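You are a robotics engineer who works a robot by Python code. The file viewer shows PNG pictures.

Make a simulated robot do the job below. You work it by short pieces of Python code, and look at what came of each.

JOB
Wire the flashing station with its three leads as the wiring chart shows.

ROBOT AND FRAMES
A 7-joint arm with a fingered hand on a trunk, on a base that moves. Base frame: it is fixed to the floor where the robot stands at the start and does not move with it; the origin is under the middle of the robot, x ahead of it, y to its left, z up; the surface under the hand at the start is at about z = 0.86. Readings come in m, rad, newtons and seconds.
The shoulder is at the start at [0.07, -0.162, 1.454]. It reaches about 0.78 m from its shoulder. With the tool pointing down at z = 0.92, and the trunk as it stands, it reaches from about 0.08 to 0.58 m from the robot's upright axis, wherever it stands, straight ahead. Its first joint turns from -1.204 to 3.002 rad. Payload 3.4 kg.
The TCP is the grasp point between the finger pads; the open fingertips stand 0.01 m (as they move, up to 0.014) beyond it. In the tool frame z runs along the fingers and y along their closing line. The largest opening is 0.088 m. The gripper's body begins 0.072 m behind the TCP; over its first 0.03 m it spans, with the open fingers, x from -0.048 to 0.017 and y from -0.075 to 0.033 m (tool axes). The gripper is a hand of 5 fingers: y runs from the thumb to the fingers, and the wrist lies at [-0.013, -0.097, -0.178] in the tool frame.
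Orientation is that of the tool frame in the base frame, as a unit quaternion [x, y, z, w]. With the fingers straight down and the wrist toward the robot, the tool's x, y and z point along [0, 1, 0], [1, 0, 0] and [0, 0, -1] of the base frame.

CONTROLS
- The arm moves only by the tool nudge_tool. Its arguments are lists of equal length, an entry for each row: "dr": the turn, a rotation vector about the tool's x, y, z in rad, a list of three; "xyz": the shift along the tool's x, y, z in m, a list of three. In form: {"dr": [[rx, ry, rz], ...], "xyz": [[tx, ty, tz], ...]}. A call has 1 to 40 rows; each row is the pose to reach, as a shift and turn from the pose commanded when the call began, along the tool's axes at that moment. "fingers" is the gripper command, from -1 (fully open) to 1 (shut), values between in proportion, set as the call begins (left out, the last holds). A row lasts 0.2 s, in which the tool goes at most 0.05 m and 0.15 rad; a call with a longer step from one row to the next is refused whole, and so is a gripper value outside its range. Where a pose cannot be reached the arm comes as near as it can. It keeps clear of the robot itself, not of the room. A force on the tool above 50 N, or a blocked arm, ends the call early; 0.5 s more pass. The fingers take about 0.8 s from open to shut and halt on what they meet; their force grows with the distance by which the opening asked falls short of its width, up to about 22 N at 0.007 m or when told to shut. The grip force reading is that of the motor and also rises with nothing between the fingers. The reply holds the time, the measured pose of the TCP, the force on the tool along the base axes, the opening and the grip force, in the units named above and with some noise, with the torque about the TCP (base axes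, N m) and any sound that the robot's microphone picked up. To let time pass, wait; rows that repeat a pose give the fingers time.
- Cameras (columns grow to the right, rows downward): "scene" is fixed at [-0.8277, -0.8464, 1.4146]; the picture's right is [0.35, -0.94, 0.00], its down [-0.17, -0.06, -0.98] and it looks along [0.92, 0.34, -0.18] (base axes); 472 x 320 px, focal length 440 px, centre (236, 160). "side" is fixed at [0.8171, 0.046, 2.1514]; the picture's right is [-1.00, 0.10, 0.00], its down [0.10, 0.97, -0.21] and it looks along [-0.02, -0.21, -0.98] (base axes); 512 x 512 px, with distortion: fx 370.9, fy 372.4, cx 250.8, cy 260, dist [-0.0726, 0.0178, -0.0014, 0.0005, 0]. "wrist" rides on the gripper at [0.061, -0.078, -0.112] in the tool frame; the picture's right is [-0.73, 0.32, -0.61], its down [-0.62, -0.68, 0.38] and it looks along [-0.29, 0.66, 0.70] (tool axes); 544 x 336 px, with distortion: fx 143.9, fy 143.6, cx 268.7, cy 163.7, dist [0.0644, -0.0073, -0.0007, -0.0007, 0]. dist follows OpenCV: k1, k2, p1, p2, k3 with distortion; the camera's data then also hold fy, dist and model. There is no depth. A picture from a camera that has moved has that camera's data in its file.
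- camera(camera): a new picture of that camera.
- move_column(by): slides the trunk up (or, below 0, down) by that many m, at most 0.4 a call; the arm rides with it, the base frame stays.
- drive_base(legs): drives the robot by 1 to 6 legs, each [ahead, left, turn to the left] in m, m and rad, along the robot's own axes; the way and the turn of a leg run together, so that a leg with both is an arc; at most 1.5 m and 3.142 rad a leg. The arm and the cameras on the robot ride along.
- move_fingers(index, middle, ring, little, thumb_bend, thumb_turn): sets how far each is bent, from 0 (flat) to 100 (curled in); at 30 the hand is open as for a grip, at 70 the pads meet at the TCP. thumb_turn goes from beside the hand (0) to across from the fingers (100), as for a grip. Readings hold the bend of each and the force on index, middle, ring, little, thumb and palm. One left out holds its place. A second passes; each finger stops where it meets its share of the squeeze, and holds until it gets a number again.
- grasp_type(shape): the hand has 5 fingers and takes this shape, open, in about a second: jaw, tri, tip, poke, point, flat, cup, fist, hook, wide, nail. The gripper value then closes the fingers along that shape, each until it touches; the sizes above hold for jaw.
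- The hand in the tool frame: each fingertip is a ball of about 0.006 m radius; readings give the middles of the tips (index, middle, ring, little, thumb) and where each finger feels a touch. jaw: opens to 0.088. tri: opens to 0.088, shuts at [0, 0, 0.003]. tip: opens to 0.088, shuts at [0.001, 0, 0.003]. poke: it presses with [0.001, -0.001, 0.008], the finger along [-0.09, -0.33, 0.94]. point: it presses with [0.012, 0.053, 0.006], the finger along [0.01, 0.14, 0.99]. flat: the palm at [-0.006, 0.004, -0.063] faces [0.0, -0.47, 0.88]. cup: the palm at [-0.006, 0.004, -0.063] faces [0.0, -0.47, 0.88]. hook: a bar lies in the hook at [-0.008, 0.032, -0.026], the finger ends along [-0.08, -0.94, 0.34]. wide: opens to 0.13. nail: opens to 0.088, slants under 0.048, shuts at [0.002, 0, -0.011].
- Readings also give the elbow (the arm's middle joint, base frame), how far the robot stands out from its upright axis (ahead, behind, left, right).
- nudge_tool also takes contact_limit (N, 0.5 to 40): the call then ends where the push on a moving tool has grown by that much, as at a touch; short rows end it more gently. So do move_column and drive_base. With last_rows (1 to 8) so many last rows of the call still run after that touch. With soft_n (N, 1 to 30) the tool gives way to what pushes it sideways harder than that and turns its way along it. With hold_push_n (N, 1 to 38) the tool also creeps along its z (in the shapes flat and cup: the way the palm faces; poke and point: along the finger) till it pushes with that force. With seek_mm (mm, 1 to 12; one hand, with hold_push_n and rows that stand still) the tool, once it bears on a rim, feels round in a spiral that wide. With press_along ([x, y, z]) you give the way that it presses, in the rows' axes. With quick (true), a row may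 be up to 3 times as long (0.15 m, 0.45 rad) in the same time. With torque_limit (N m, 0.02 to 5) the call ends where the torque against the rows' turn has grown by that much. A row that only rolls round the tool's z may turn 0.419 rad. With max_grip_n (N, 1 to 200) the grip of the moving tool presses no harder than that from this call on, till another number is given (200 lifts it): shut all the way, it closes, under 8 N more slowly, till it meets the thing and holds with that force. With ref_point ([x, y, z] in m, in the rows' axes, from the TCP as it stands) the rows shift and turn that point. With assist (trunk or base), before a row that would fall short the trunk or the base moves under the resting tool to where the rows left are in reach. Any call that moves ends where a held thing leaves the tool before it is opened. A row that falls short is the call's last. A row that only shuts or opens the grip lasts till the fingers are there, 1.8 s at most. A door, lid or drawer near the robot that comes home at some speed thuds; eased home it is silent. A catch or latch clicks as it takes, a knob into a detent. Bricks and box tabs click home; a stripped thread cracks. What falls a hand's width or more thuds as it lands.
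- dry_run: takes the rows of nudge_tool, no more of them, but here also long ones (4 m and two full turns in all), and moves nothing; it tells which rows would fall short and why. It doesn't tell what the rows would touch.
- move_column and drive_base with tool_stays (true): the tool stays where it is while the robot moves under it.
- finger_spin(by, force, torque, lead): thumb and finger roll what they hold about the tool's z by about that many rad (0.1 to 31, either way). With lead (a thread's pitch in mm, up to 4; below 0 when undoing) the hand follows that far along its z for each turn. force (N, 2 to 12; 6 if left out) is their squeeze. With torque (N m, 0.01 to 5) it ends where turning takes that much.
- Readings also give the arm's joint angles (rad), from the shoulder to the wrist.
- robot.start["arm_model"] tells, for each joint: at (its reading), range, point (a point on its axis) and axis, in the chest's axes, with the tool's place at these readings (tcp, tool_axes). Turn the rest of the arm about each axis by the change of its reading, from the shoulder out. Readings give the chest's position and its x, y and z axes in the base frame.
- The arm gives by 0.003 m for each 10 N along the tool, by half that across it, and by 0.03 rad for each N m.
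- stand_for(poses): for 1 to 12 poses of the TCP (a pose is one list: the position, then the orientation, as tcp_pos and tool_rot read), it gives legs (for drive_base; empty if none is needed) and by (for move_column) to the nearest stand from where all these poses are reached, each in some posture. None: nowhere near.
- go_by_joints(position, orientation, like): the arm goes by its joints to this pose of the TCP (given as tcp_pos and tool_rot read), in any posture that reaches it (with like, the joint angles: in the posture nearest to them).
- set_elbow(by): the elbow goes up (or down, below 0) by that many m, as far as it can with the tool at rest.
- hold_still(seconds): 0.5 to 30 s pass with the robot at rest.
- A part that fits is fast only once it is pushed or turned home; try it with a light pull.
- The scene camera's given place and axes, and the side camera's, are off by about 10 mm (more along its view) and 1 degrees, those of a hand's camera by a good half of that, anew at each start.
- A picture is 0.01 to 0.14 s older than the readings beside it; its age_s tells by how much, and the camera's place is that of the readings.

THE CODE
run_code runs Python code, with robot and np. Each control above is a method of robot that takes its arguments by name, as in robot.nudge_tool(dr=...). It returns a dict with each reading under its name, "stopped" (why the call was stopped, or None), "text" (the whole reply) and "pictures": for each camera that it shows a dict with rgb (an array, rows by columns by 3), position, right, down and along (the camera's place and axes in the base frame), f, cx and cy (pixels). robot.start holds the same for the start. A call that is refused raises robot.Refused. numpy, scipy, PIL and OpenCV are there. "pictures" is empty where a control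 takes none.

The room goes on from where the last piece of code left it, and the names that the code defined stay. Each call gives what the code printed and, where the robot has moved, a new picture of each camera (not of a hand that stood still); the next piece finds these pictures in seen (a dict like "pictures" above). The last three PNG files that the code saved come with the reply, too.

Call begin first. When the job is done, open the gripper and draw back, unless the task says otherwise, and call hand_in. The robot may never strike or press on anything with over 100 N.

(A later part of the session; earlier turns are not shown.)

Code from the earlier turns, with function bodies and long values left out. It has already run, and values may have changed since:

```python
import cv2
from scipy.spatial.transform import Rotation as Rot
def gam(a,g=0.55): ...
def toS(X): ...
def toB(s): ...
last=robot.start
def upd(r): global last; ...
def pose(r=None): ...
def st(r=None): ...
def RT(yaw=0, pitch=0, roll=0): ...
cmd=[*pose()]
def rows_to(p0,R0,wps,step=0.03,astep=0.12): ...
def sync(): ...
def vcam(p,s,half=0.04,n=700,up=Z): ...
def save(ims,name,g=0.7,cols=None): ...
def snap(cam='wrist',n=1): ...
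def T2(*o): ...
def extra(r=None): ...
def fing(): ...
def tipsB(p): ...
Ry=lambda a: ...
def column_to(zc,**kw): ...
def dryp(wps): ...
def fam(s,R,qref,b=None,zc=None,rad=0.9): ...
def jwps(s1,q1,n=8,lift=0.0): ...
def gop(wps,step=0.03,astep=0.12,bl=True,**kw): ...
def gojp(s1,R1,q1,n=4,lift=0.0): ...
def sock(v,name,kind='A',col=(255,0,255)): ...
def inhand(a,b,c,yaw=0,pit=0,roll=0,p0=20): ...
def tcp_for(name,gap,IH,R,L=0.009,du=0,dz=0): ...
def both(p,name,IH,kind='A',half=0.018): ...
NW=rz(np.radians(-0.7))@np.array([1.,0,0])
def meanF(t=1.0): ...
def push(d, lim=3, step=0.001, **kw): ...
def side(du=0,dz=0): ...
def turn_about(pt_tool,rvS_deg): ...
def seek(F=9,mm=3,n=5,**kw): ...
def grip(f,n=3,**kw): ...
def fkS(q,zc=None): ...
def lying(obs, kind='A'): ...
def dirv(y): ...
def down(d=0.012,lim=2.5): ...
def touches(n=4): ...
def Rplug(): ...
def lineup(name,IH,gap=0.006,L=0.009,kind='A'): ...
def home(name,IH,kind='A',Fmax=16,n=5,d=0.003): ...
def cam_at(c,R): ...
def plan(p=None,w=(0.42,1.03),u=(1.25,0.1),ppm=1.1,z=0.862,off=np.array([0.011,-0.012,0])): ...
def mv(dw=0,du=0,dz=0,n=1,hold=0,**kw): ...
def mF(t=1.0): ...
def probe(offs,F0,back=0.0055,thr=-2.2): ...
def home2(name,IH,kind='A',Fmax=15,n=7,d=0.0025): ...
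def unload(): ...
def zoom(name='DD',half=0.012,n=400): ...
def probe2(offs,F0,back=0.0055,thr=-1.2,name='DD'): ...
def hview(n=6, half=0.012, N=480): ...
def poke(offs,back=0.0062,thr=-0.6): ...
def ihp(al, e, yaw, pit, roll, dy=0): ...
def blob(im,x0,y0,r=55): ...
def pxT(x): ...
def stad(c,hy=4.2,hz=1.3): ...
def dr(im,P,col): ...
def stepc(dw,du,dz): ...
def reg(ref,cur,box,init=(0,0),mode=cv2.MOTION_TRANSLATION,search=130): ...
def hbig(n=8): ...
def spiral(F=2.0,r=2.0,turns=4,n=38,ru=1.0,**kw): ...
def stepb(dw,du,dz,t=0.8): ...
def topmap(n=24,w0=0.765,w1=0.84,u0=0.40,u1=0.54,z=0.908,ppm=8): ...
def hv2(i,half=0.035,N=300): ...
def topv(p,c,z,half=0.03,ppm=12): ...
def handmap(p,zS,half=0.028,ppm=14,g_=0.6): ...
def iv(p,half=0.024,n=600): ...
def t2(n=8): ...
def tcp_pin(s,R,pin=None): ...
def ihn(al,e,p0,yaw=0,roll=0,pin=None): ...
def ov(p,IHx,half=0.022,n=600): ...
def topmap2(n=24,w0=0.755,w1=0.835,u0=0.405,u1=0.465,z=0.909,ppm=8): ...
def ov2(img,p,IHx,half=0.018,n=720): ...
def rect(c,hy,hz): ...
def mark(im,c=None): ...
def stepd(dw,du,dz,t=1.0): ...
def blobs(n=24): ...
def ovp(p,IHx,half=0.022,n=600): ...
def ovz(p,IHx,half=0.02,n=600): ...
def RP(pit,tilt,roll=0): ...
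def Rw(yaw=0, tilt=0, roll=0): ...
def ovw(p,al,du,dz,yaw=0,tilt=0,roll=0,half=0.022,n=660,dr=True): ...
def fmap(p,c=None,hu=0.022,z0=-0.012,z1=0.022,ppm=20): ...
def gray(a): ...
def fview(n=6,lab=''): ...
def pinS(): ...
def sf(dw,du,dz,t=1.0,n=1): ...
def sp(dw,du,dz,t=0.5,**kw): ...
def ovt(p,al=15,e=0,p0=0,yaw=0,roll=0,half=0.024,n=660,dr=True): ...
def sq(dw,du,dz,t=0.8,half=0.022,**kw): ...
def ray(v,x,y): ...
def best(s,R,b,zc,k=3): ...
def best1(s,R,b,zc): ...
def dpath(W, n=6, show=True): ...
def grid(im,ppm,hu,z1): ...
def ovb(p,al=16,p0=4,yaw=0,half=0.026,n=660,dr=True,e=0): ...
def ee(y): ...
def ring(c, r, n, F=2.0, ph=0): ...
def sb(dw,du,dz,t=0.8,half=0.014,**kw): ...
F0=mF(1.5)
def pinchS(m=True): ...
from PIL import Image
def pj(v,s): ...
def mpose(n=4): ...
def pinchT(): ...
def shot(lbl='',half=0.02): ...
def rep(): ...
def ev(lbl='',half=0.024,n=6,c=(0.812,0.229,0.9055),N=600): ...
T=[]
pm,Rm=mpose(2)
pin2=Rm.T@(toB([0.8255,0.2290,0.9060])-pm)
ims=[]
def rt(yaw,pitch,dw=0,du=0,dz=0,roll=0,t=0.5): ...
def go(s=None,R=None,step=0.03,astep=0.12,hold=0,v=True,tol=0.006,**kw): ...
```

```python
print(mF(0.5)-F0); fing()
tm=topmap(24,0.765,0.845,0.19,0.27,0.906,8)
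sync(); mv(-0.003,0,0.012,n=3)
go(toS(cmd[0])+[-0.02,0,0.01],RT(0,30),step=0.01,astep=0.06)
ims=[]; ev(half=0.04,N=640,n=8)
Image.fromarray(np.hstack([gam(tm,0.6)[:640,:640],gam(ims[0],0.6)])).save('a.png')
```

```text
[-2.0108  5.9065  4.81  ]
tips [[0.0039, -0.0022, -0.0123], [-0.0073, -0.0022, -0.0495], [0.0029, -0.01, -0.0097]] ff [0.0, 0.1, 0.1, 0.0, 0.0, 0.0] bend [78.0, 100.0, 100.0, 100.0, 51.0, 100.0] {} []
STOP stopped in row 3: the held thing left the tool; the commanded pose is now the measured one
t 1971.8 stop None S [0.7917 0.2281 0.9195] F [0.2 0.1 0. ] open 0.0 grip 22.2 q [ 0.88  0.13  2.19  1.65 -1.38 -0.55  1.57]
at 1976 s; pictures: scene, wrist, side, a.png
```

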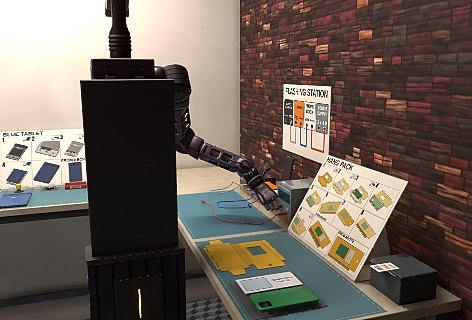

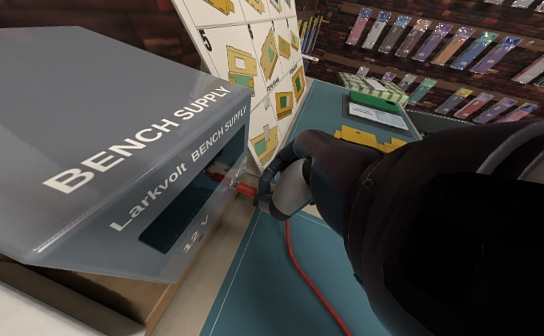

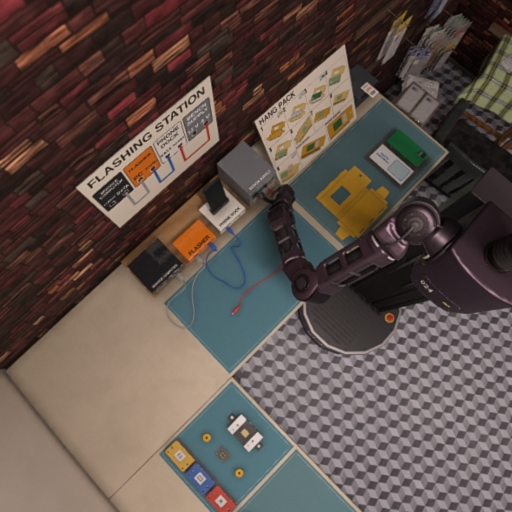

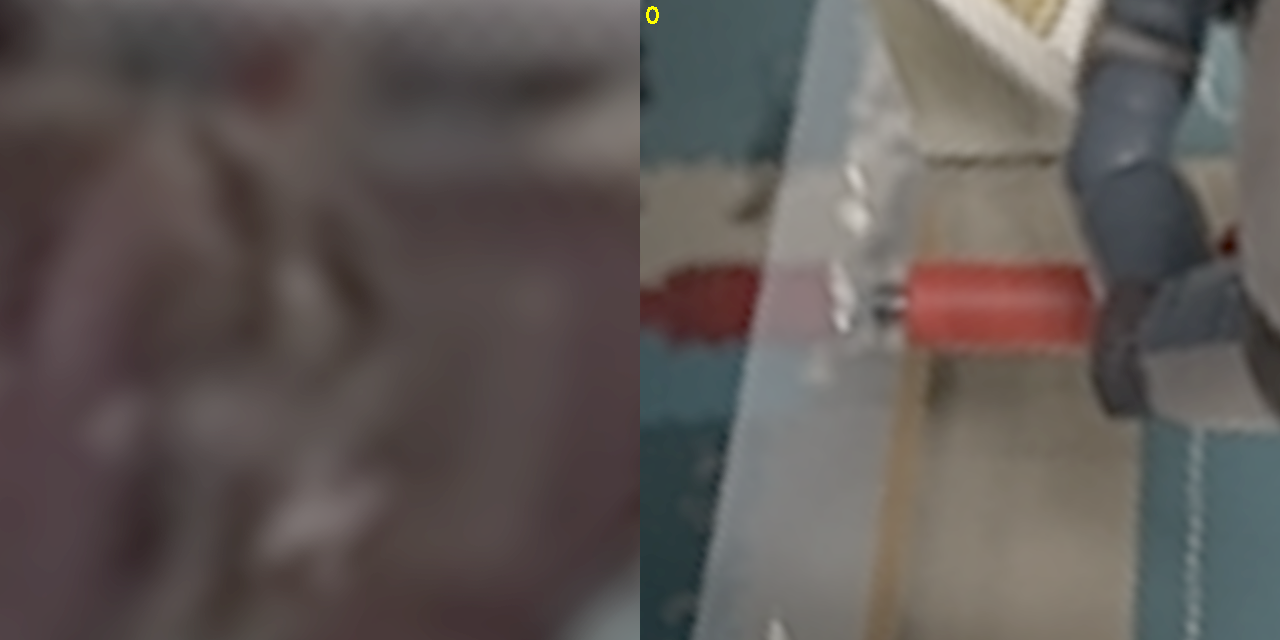

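```python
go([0.765,0.245,0.955],RT(0,30),step=0.015)
pA=snap('wrist',8)
r=upd(robot.grasp_type(shape='tip')); sync()
grip(0.35,n=4,max_grip_n=8)
go([0.785,0.229,0.935],RT(0,26),step=0.015)
pBv=snap('wrist',8)
ims=[vcam(pA,[0.81,0.229,0.9055],0.035,700),vcam(pBv,[0.81,0.229,0.9055],0.035,700)]
for v in ims:
    v['rgb']=v['rgb'].copy()
    for k in range(-35,6,5):
        x=pj(v,np.array([0.8235,0.2275,0.906])+NW*k/1000); cv2.circle(v['rgb'],tuple(int(a) for a in x),3,(0,255,0) if k else (255,255,0),-1)
save(ims,'a.png',0.7)
```

```text
t 1979.7 stop None S [0.7659 0.2451 0.9545] F [-0.1  0.2  0.6] open 0.0 grip 21.8 q [ 0.98  0.04  2.16  1.84 -1.34 -0.58  1.48]
shot 276
t 1987.6 stop None S [0.7657 0.2449 0.9548] F [-1.2 -0.2  0.5] open 0.0302 grip 0.1 q [ 0.98  0.04  2.16  1.84 -1.34 -0.58  1.48]
tips [[-0.0002, 0.0199, 0.0028], [-0.0072, -0.0027, -0.0397], [-0.0007, -0.0203, 0.0022]] ff [0.0, 0.1, 0.0, 0.0, 0.0, 0.0] bend [57.0, 93.0, 95.0, 97.0, 56.0, 100.0] {} []
t 1988.7 stop None S [0.7839 0.228  0.9344] F [ 0.1 -0.6 -1. ] open 0.0303 grip 0.1 q [ 0.92  0.14  2.18  1.72 -1.36 -0.62  1.45]
shot 277
at 1989 s; pictures: scene, wrist, side, a.png
```

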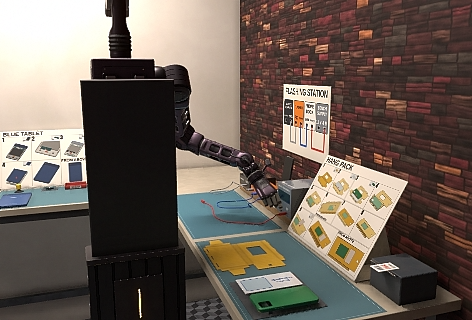

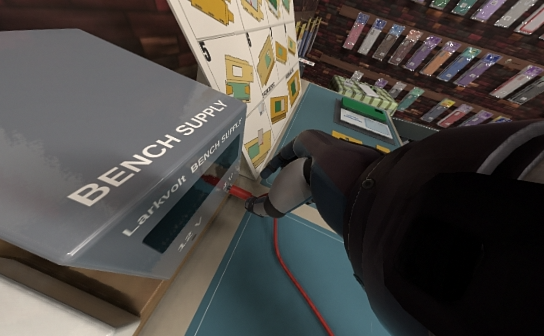

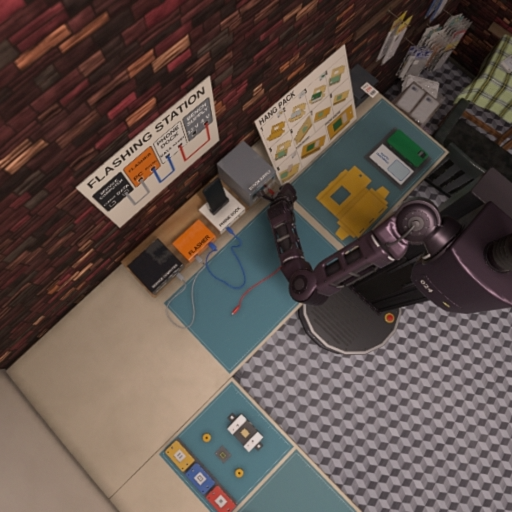

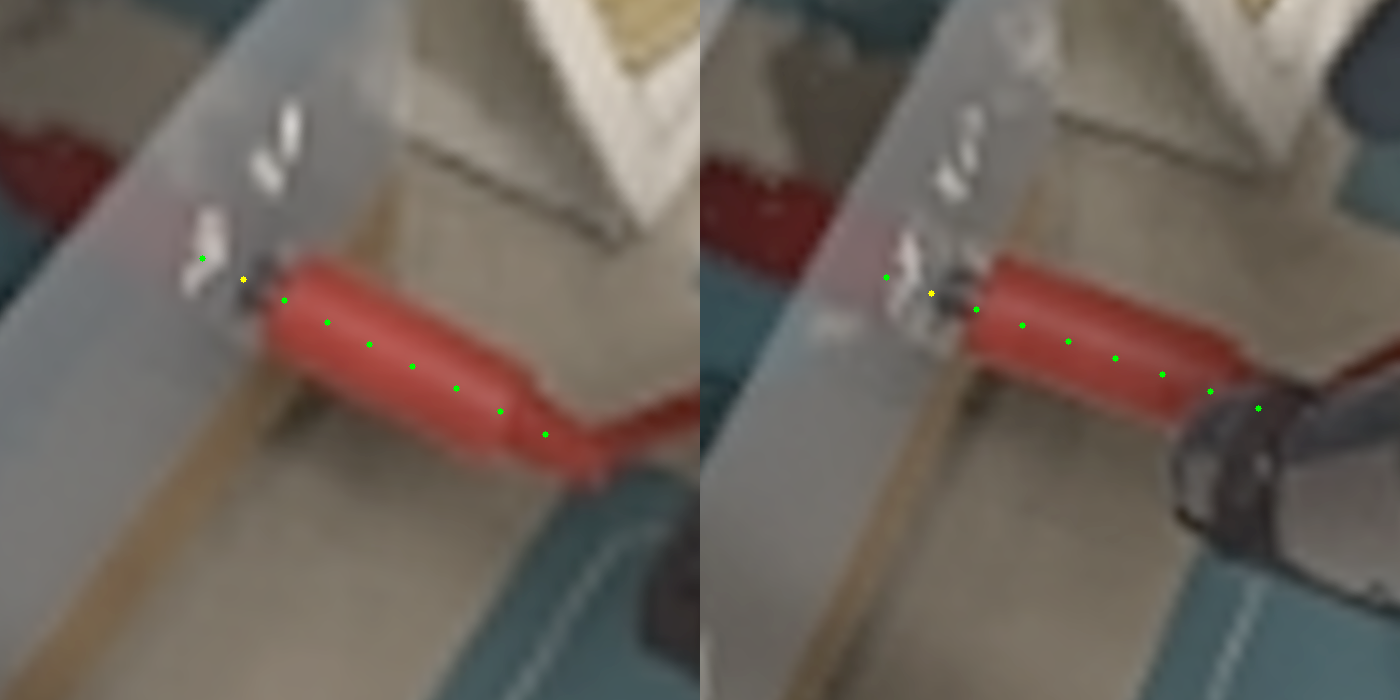

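```python
ims=[]
go([0.7988,0.229,0.926],RT(-0.7,26),step=0.01,v=False)
go([0.7988,0.229,0.9072],RT(-0.7,26),step=0.004,contact_limit=3)
pm,Rm=mpose(2); print(toS(pm), [toS(t).round(4) for t in tipsB(snap())][:1]); ev()
grip(1,n=4,max_grip_n=4); print(mF(0.5)-F0); rep(); ev()
save(ims,'a.png',0.7)
```

```text
t 1991.8 stop None S [0.7989 0.2286 0.9091] F [-0.5 -0.3 -0.7] open 0.0303 grip 0.0 q [ 0.87  0.19  2.2   1.57 -1.47 -0.6   1.6 ]
shot 278
[0.7986 0.2288 0.9091] [array([0.7992, 0.2094, 0.9058])]
t 1994.9 stop None S [0.7985 0.2287 0.9092] F [-0.3 -0.2  0.4] open 0.0056 grip 3.9 q [ 0.87  0.19  2.2   1.57 -1.47 -0.6   1.6 ]
tips [[0.0019, 0.0082, 0.0036], [-0.0067, -0.0032, -0.0465], [0.0004, -0.0107, 0.0015]] ff [4.1, 0.1, 0.1, 0.1, 3.9, 0.1] bend [66.0, 98.0, 99.0, 100.0, 65.0, 100.0] {'touch': [[0.0011, 0.0039, 0.0045], None, None, None, [-0.0001, -0.0072, 0.0029]]} []
[ 0.0015 -0.0922  0.29  ]
tip [813.  232.9 917. ] pinch [800.9 230.3 906.4] [ 0.9 -1.6  3.5] F [ 0.3 -1.1  0.5] 4.1 3.9 0.0056
at 1995 s; pictures: scene, wrist, side, a.png
```

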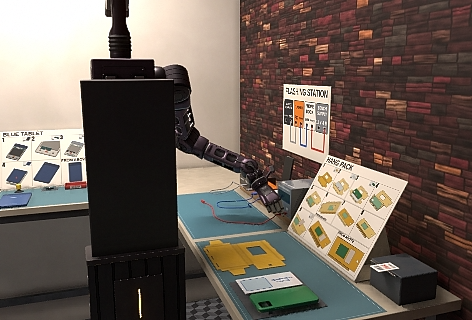

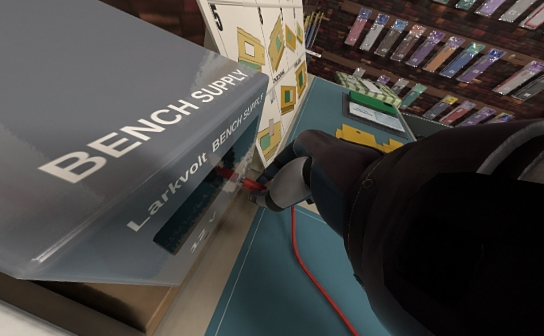

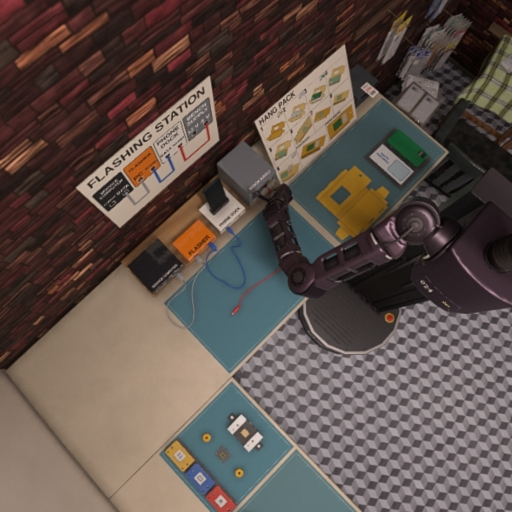

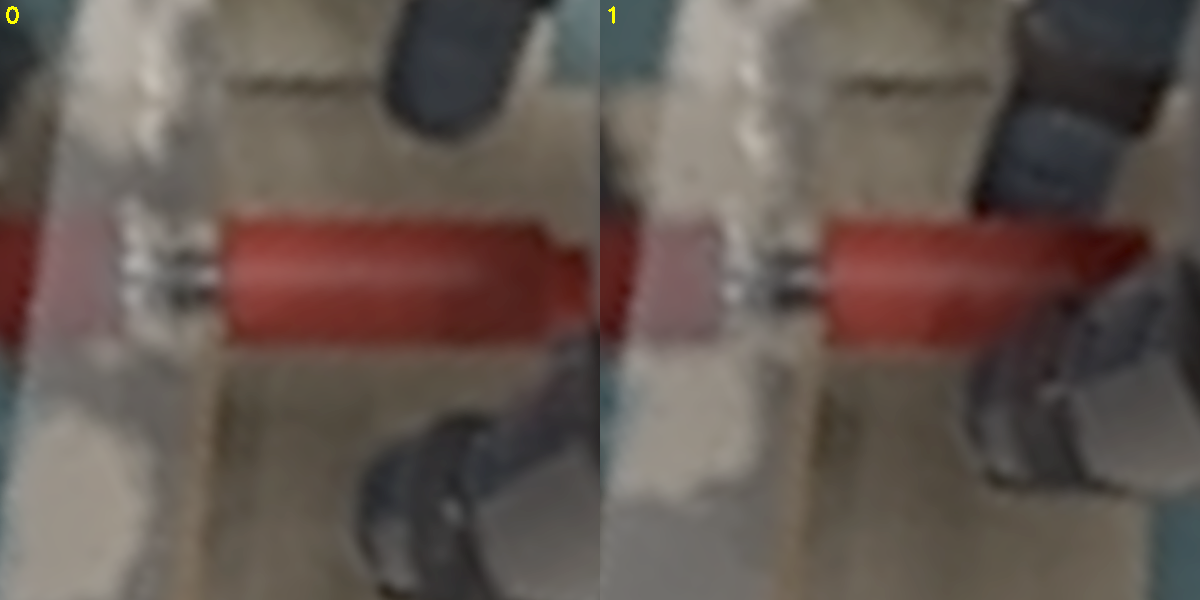

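```python
grip(0.6,n=3)
mv(0.0005,0.001,-0.003,n=2,hold=1)
grip(1,n=4,max_grip_n=5)
def tinfo(n=3):
    T=[];C=[];P=[]
    for k in range(n):
        upd(robot.hold_still(seconds=0.5)); a,b=pose(); t=last.get('touch')
        C.append([toS(a+b@np.array(x)) for x in np.array(last['fingertips'])[[0,4]]])
        if t and t[0] is not None and t[4] is not None: T.append([toS(a+b@np.array(t[i])) for i in (0,4)])
    print('centres',(np.mean(C,0)*1000).round(1).tolist(),'touch',(np.mean(T,0)*1000).round(1).tolist() if T else None,last['finger forces'],last['opening'],(toS(last['mean force'])-F0).round(1))
tinfo(2); ims=[]; ev(); save(ims,'a.png',0.7)
```

```text
t 1997.0 stop None S [0.7986 0.2288 0.9091] F [-0.7  0.6 -0.1] open 0.0198 grip 0.1 q [ 0.87  0.19  2.2   1.57 -1.47 -0.6   1.6 ]
tips [[-0.0002, 0.015, 0.003], [-0.0072, -0.003, -0.0398], [-0.0006, -0.0163, 0.003]] ff [0.0, 0.1, 0.1, 0.0, 0.1, 0.1] bend [61.0, 93.0, 95.0, 96.0, 62.0, 100.0] {} []
t 1999.5 stop None S [0.8003 0.2295 0.905 ] F [-0.5  0.4  0.1] open 0.009 grip 4.5 q [ 0.87  0.19  2.2   1.55 -1.47 -0.6   1.62]
tips [[0.0011, 0.0095, 0.0031], [-0.0063, -0.0036, -0.0454], [0.0006, -0.0085, 0.0023]] ff [2.8, 0.0, 0.0, 0.1, 3.4, 0.0] bend [67.0, 98.0, 99.0, 100.0, 67.0, 100.0] {'touch': [[0.0007, 0.0059, 0.0019], None, None, None, [0.0011, -0.0047, 0.0008]]} []
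centres [[802.5, 220.8, 902.6], [801.4, 238.5, 903.0]] touch [[801.9, 223.2, 903.6], [802.5, 234.0, 903.9]] [4.1, 0.1, 0.0, 0.1, 4.3, 0.1] 0.0068 [-0.4  1.1 -0.6]
at 2000 s; pictures: scene, wrist, side, a.png
```

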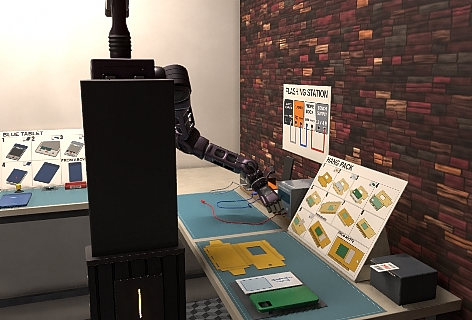

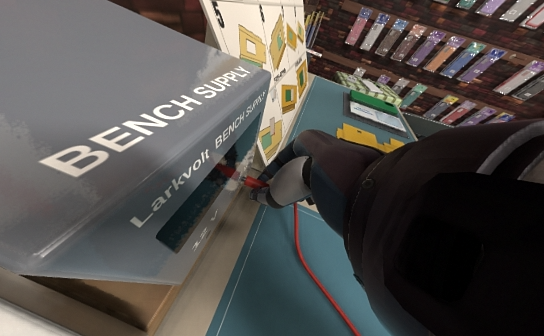

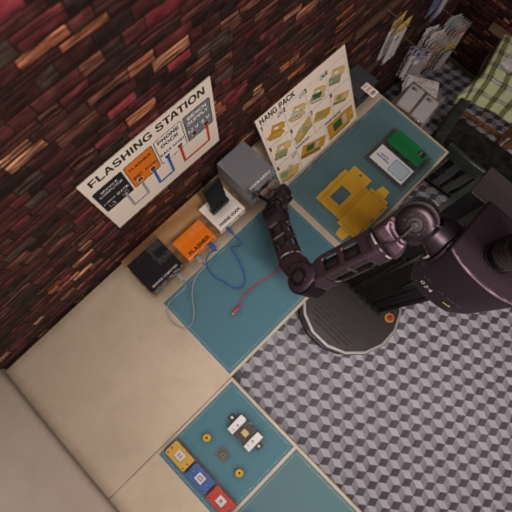

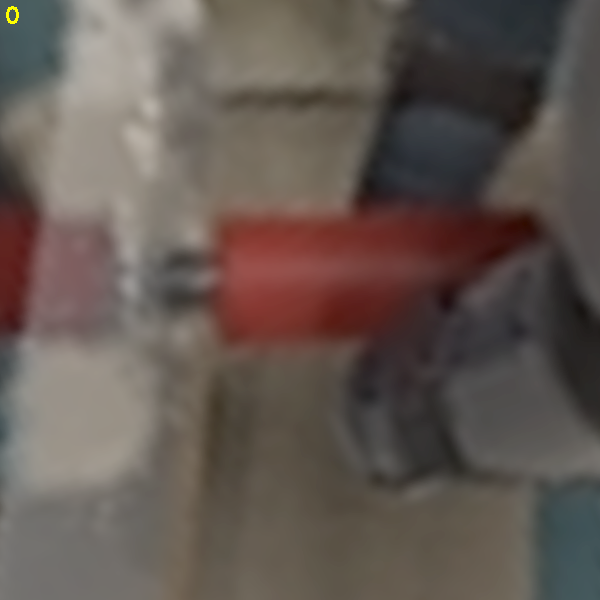

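```python
ims=[]
r=upd(robot.nudge_tool(dr=[[0,0,0]]*2,xyz=[[0,0,0]]*2,fingers=1,max_grip_n=22)); rep()
for k in range(5):
    mv(0.0025,n=2); rep(); print(extra()); F=toS(last['contact_force'])-F0; ev('F %.1f %.1f %.1f'%tuple(F),n=2)
    if F[0]<-17 or min(last['finger forces'][0],last['finger forces'][4])<2: break
save(ims,'a.png',0.7,3)
```

```text
tip [813.8 233.7 910.8] pinch [799.1 228.3 907.7] [ 1.9  1.2 -4.4] F [-1.   1.1 -0.4] 14.7 14.7 0.0062
tip [814.3 233.7 910.4] pinch [799.5 228.3 908. ] [ 2.2  1.3 -5. ] F [-4.8  1.5 -0.1] 14.5 15.8 0.0052
[]
tip [815.5 234.4 909.5] pinch [800.  229.3 907.4] [ 1.6  0.9 -5.6] F [-8.3  1.8 -1.4] 17.9 18.6 0.0045
[]
tip [815.9 235.2 909.9] pinch [800.3 229.4 907.3] [ 1.3  1.7 -5.1] F [-12.4   0.   -1.4] 19.6 18.0 0.0041
[]
tip [817.8 234.4 909.2] pinch [801.1 228.8 907.7] [ 0.8  1.6 -6.5] F [-14.3   0.6  -1.3] 18.3 17.5 0.0041
[]
tip [819.8 233.6 909. ] pinch [803.  228.3 908.2] [ 0.9  1.2 -7.2] F [-18.    1.4  -3.7] 18.2 18.0 0.004
[]
at 2009 s; pictures: scene, wrist, side, a.png
```

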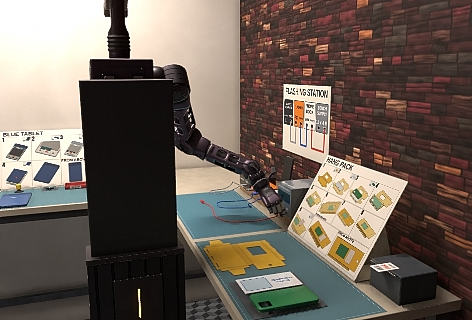

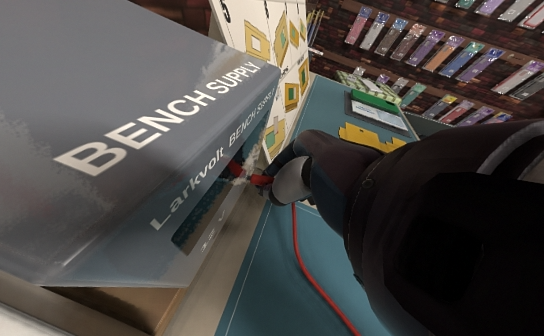

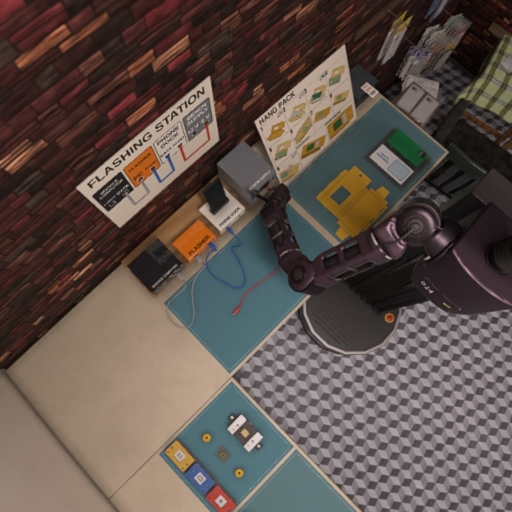

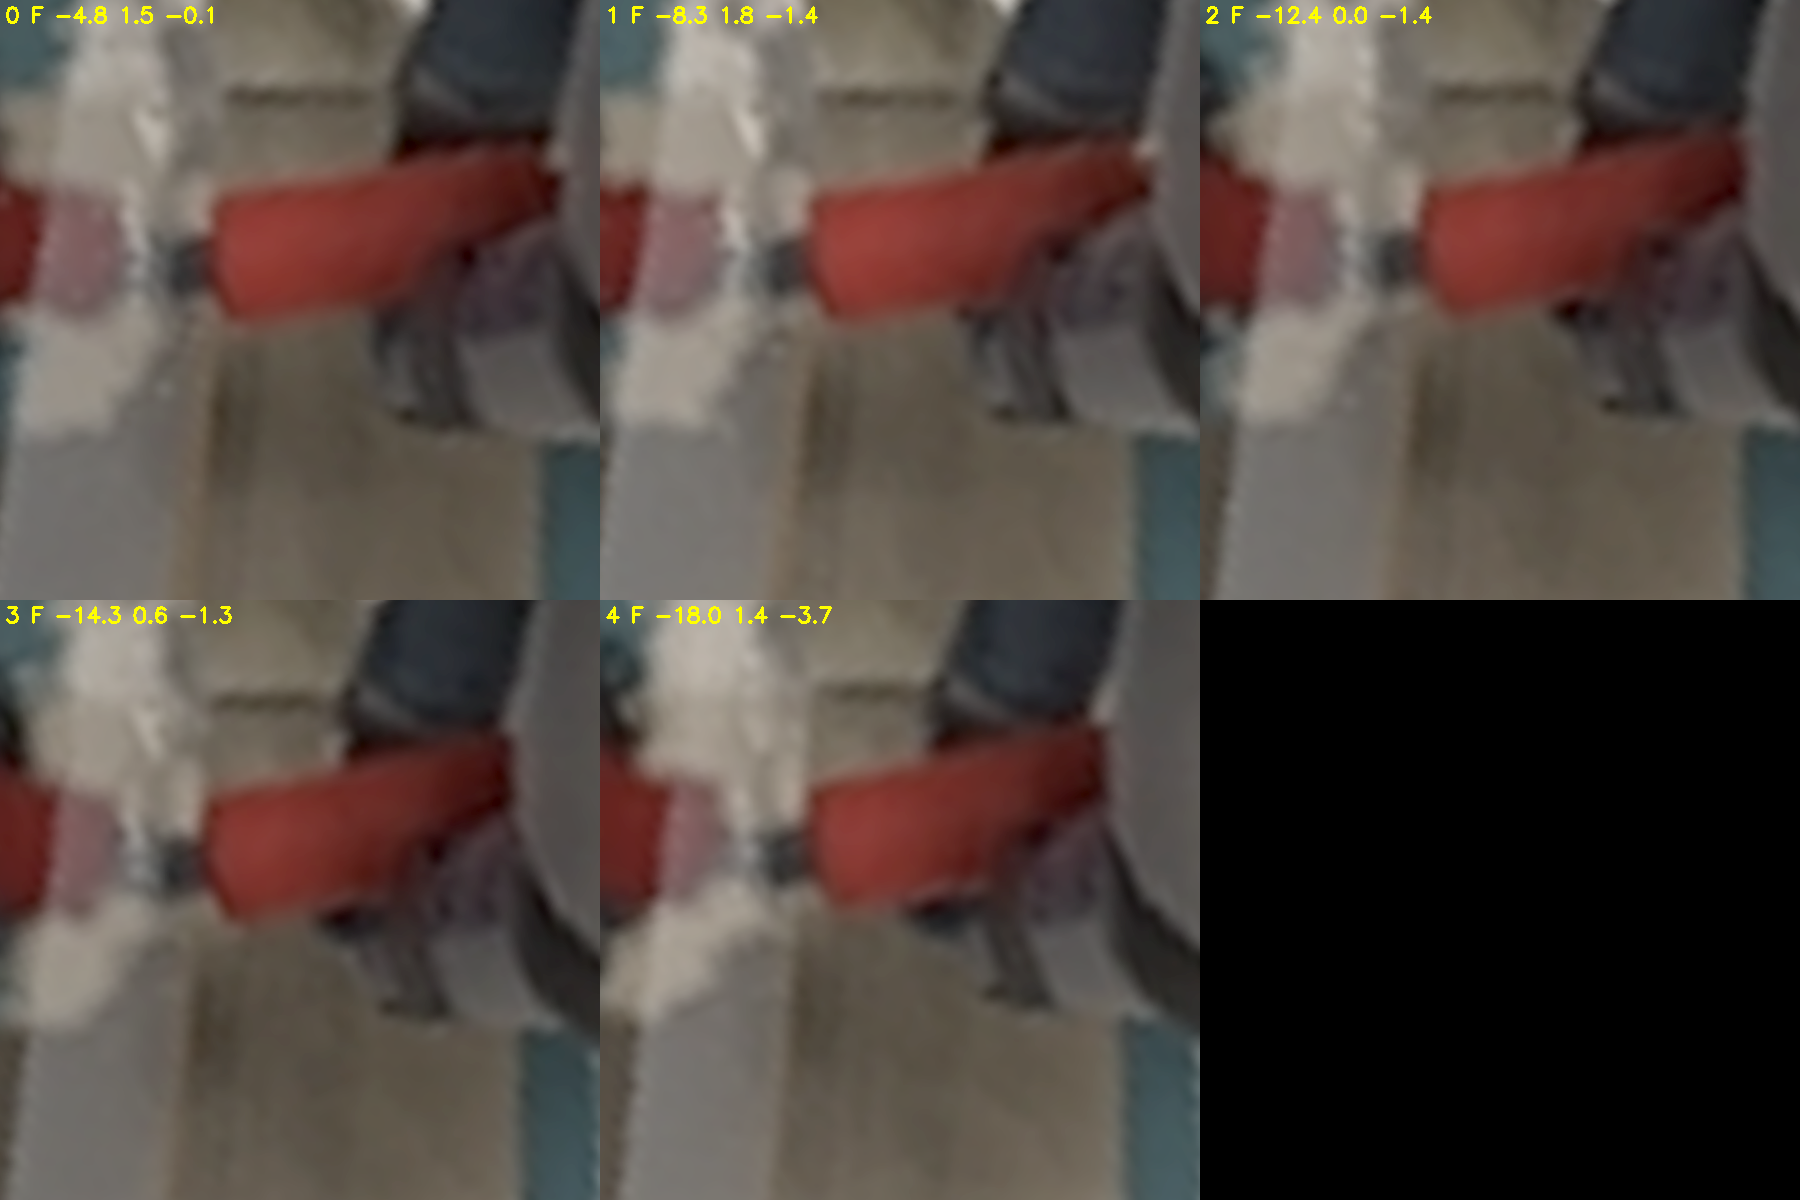

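```python
ims=[]
mv(-0.009,0,-0.002,n=3); rep(); F=mF(0.5)-F0; ev('F %.1f %.1f %.1f'%tuple(F),n=3)
mv(0,0.0005,-0.0035,n=2); F=mF(0.5)-F0; rep(); ev('F %.1f %.1f %.1f'%tuple(F),n=3)
tinfo(1)
save(ims,'a.png',0.7,2)
```

```text
tip [819.3 234.5 908.2] pinch [802.3 228.1 906.9] [ 0.6  2.3 -6.9] F [-2.1  0.6 -1. ] 18.5 17.4 0.0041
tip [818.4 233.6 907.2] pinch [801.2 227.6 905.4] [ 0.2  1.8 -6.6] F [-3.5  1.4 -0.2] 18.2 18.7 0.0041
centres [[805.8, 226.6, 899.3], [800.8, 228.1, 899.1]] touch [[803.5, 224.6, 904.2], [799.0, 230.3, 907.0]] [18.1, 1.3, 0.0, 0.0, 18.8, 0.2] 0.0041 [-3.   0.1 -0.3]
at 2013 s; pictures: scene, wrist, side, a.png
```

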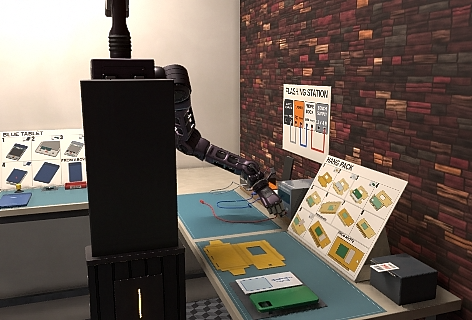

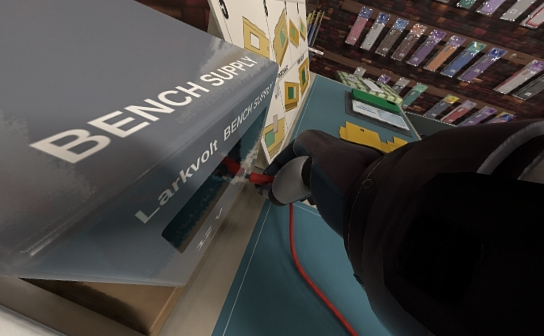

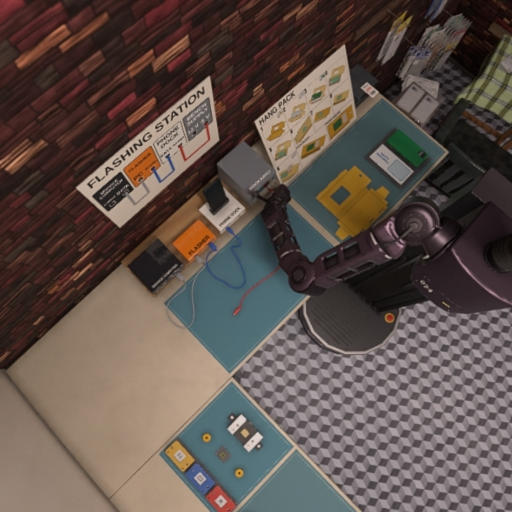

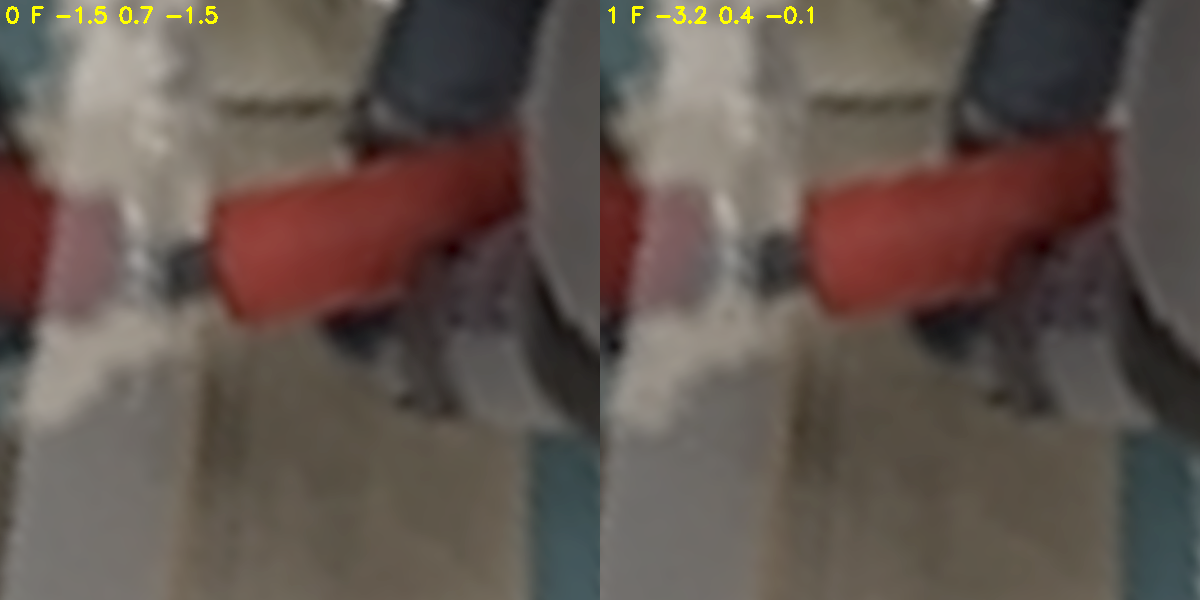

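```python
ims=[]
print(toS(cmd[0]),toS(pose()[0]))
for k in range(2):
    mv(0,0.0004,-0.003,n=2,hold=1,max_grip_n=14); F=mF(0.5)-F0; rep(); print(toS(cmd[0]),toS(pose()[0])); ev('F %.1f %.1f %.1f'%tuple(F),n=3)
tinfo(1)
save(ims,'a.png',0.7,2)
```

```text
[0.8028 0.2305 0.8987] [0.8039 0.2294 0.8994]
tip [818.1 234.3 904.8] pinch [801.4 228.9 902.7] [ 0.5  1.2 -6.2] F [-2.7 -0.4 -0.3] 11.5 11.8 0.0037
[0.8028 0.2309 0.8957] [0.8036 0.2301 0.8969]
tip [818.3 234.6 900.7] pinch [nan nan nan] [nan nan nan] F [-1.8 -1.2 -0.5] 1.3 0.0 0.004
[0.8028 0.2313 0.8927] [0.8038 0.2304 0.8929]
centres [[805.8, 227.6, 892.8], [800.8, 231.4, 892.0]] touch None [1.2, 0.0, 0.0, 0.0, 0.0, 0.0] 0.004 [-1.2 -0.4  0.2]
at 2016 s; pictures: scene, wrist, side, a.png
```

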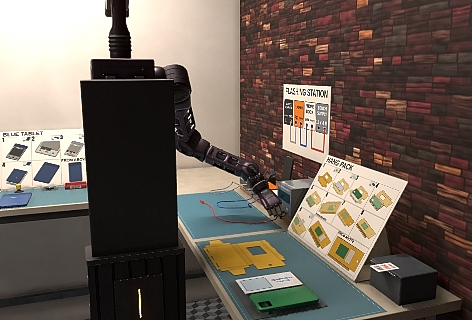

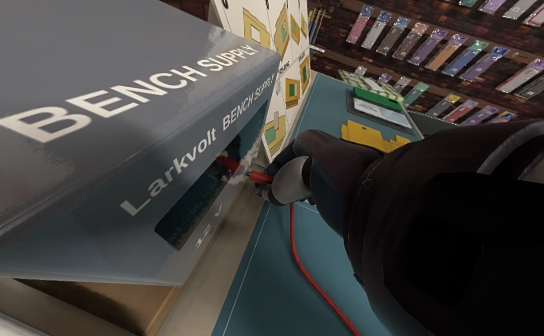

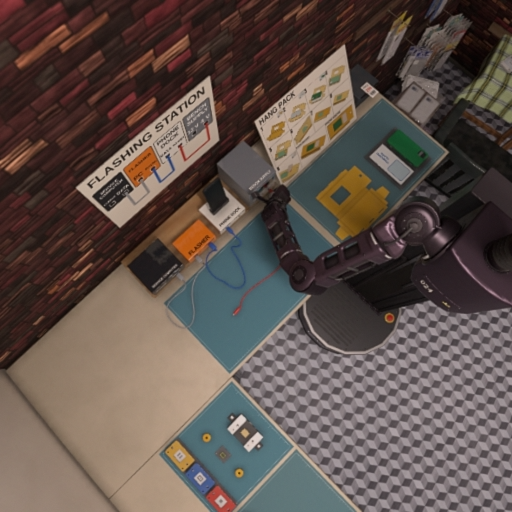

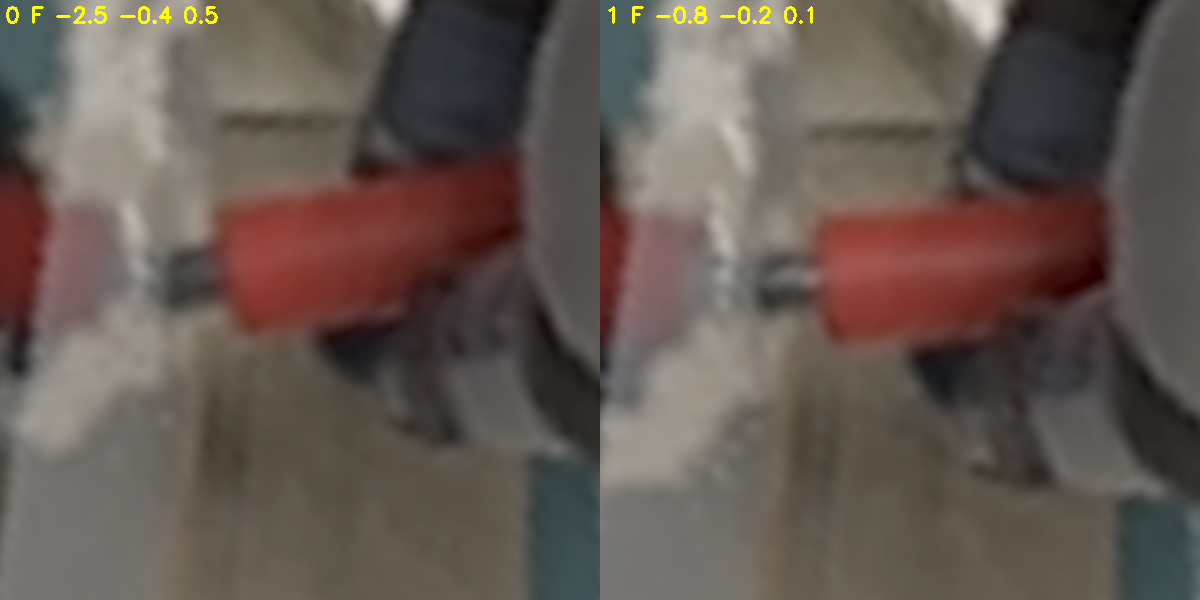

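```python
def gom(s,R,tol=0.0005,it=3,**kw):
    s=np.array(s); go(s,R,v=False,**kw)
    for k in range(it):
        pm,Rm=mpose(2); e=s-toS(pm)
        if np.abs(e).max()<tol: break
        go(toS(cmd[0])+e*0.8,R,v=False)
    print('at',(toS(pose()[0])*1000).round(1),'err',(e*1000).round(1))
ims=[]
grip(0.5,n=3,max_grip_n=4); ev(n=3)
R=RT(-0.7,26); ballT=np.array([0.0008,0,0.0028])
go(toS(cmd[0])+[0,0,0.012],R,step=0.006,v=False)
gom(tcp_pin([0.7872,0.2293,0.9048],R,ballT),R,step=0.008)
ev(n=3,c=(0.802,0.229,0.9055))
grip(1,n=3,max_grip_n=4); tinfo(2); ev(n=3,c=(0.802,0.229,0.9055))
save(ims,'a.png',0.7,3)
```

```text
t 2017.7 stop None S [0.8026 0.2301 0.8935] F [0.3 0.9 1.5] open 0.0229 grip 0.0 q [ 0.83  0.2   2.2   1.49 -1.5  -0.6   1.68]
tips [[-0.0002, 0.0171, 0.0026], [-0.0073, -0.0033, -0.0401], [-0.0004, -0.0184, 0.0016]] ff [0.1, 1.3, 0.0, 0.0, 0.0, 0.0] bend [59.0, 93.0, 95.0, 96.0, 59.0, 100.0] {'touch': [None, [-0.0098, 0.0067, -0.0202], None, None, None]} []
at [786.7 228.5 907.4] err [0.6 0.1 1. ]
t 2025.7 stop None S [0.7861 0.2284 0.9075] F [-1.7 -0.5 -0.3] open 0.0016 grip 2.6 q [ 0.88  0.15  2.2   1.62 -1.42 -0.59  1.58]
tips [[0.0007, 0.0049, 0.0041], [-0.0061, -0.0033, -0.0436], [0.0001, -0.0101, 0.0032]] ff [3.8, 0.1, 0.1, 0.0, 3.0, 0.0] bend [68.0, 97.0, 98.0, 99.0, 67.0, 100.0] {'touch': [[0.0032, 0.0016, 0.0048], None, None, None, [0.0014, -0.0059, 0.0036]]} []
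centres [[788.5, 223.5, 904.1], [787.1, 238.3, 905.1]] touch [[790.7, 226.4, 904.6], [788.0, 234.7, 904.6]] [5.4, 0.0, 0.1, 0.1, 3.9, 0.1] 0.0023 [-2.2 -0.7 -0. ]
at 2027 s; pictures: scene, wrist, side, a.png
```

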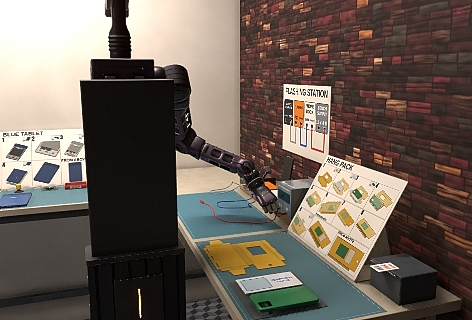

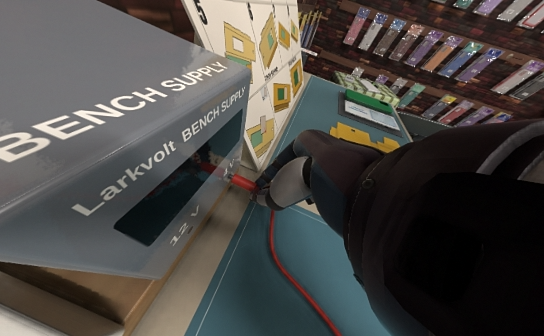

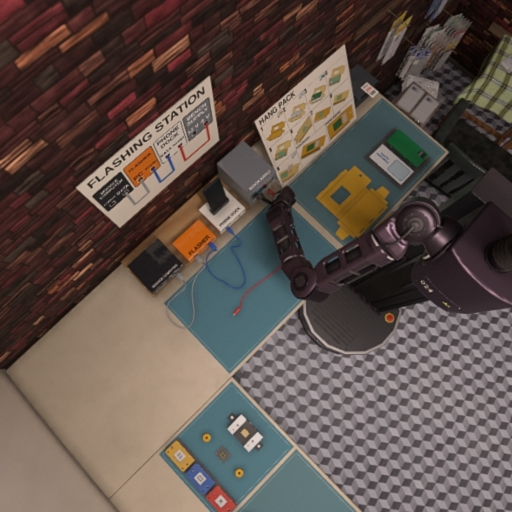

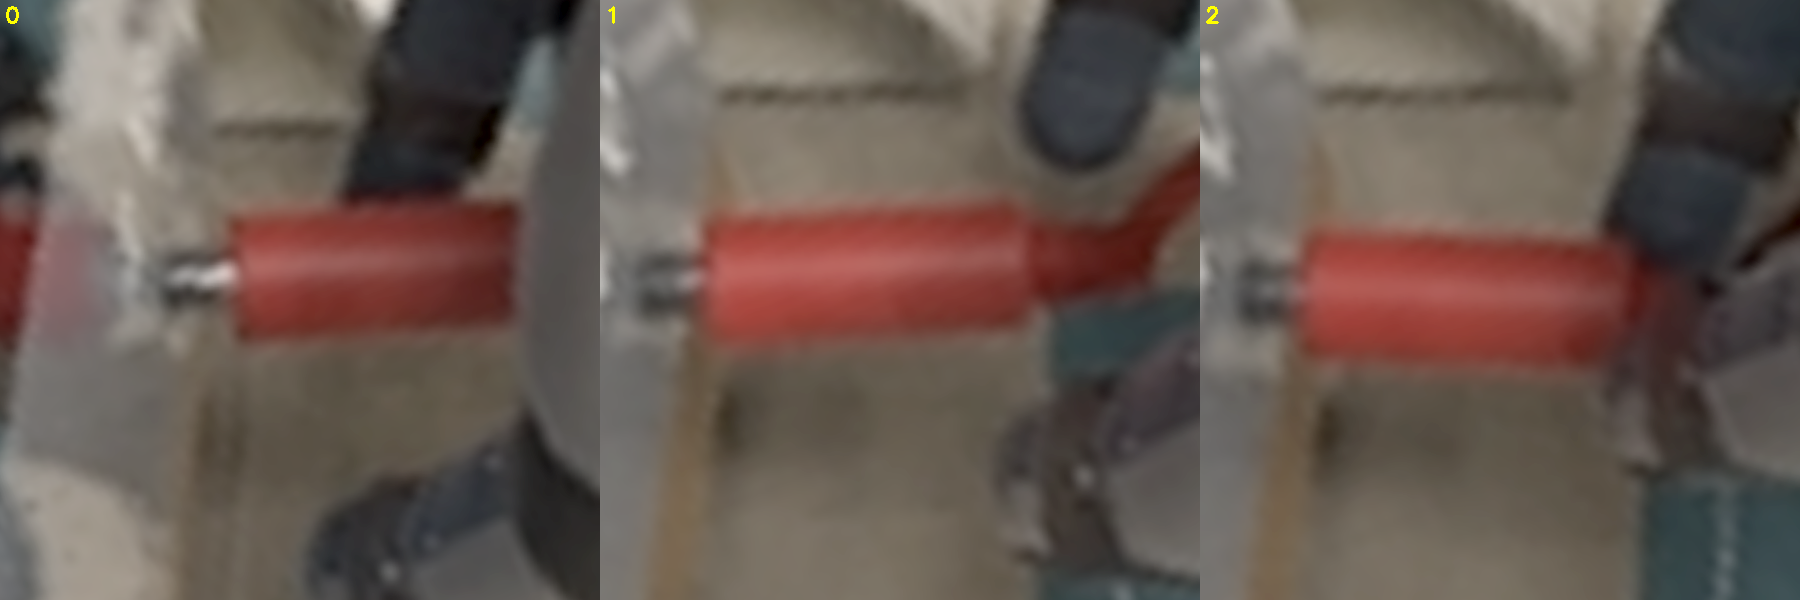

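```python
ims=[]
def rq():
    a,b=pose(); t=last.get('touch'); ft=np.array(last['fingertips'])
    print('tcp',(toS(a)*1000).round(1),'F',(toS(last['contact_force'])-F0).round(1),'c',[(toS(a+b@ft[i])*1000).round(1).tolist() for i in (0,4)],'t',[(toS(a+b@np.array(t[i]))*1000).round(1).tolist() if t and t[i] is not None else None for i in (0,4)],last['finger forces'][0],last['finger forces'][4],extra())
    return toS(last['contact_force'])-F0
mv(0.008,-0.0007,n=3,max_grip_n=9); F=rq(); ev('F %.1f %.1f %.1f'%tuple(F),n=1,c=(0.806,0.229,0.9055))
if F[0]>-17 and last['finger forces'][0]>2:
    mv(0.004,n=2); F=rq(); ev('F %.1f %.1f %.1f'%tuple(F),n=1,c=(0.806,0.229,0.9055))
mv(-0.005,n=2,max_grip_n=5); F=rq(); ev('F %.1f %.1f %.1f'%tuple(F),n=3,c=(0.806,0.229,0.9055))
save(ims,'a.png',0.7,3)
```

```text
tcp [786.2 226.3 907.1] F [-13.1  -3.1  -0.1] c [[788.6, 221.3, 903.7], [786.1, 234.8, 905.5]] t [[790.5, 223.0, 904.2], [786.7, 231.3, 903.1]] 15.7 8.0 []
tcp [791.4 226.4 908.2] F [-10.6  -2.1   1.5] c [[795.8, 222.5, 906.4], [786.6, 236.7, 904.1]] t [[796.0, 224.5, 905.3], [789.2, 232.8, 902.1]] 10.0 10.0 []
tcp [792.4 226.  910.3] F [-3.2 -2.7  3.7] c [[794.0, 223.1, 908.4], [788.7, 236.1, 905.9]] t [[795.9, 224.6, 906.7], [792.6, 233.4, 904.1]] 8.7 8.2 []
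at 2029 s; pictures: scene, wrist, side, a.png
```

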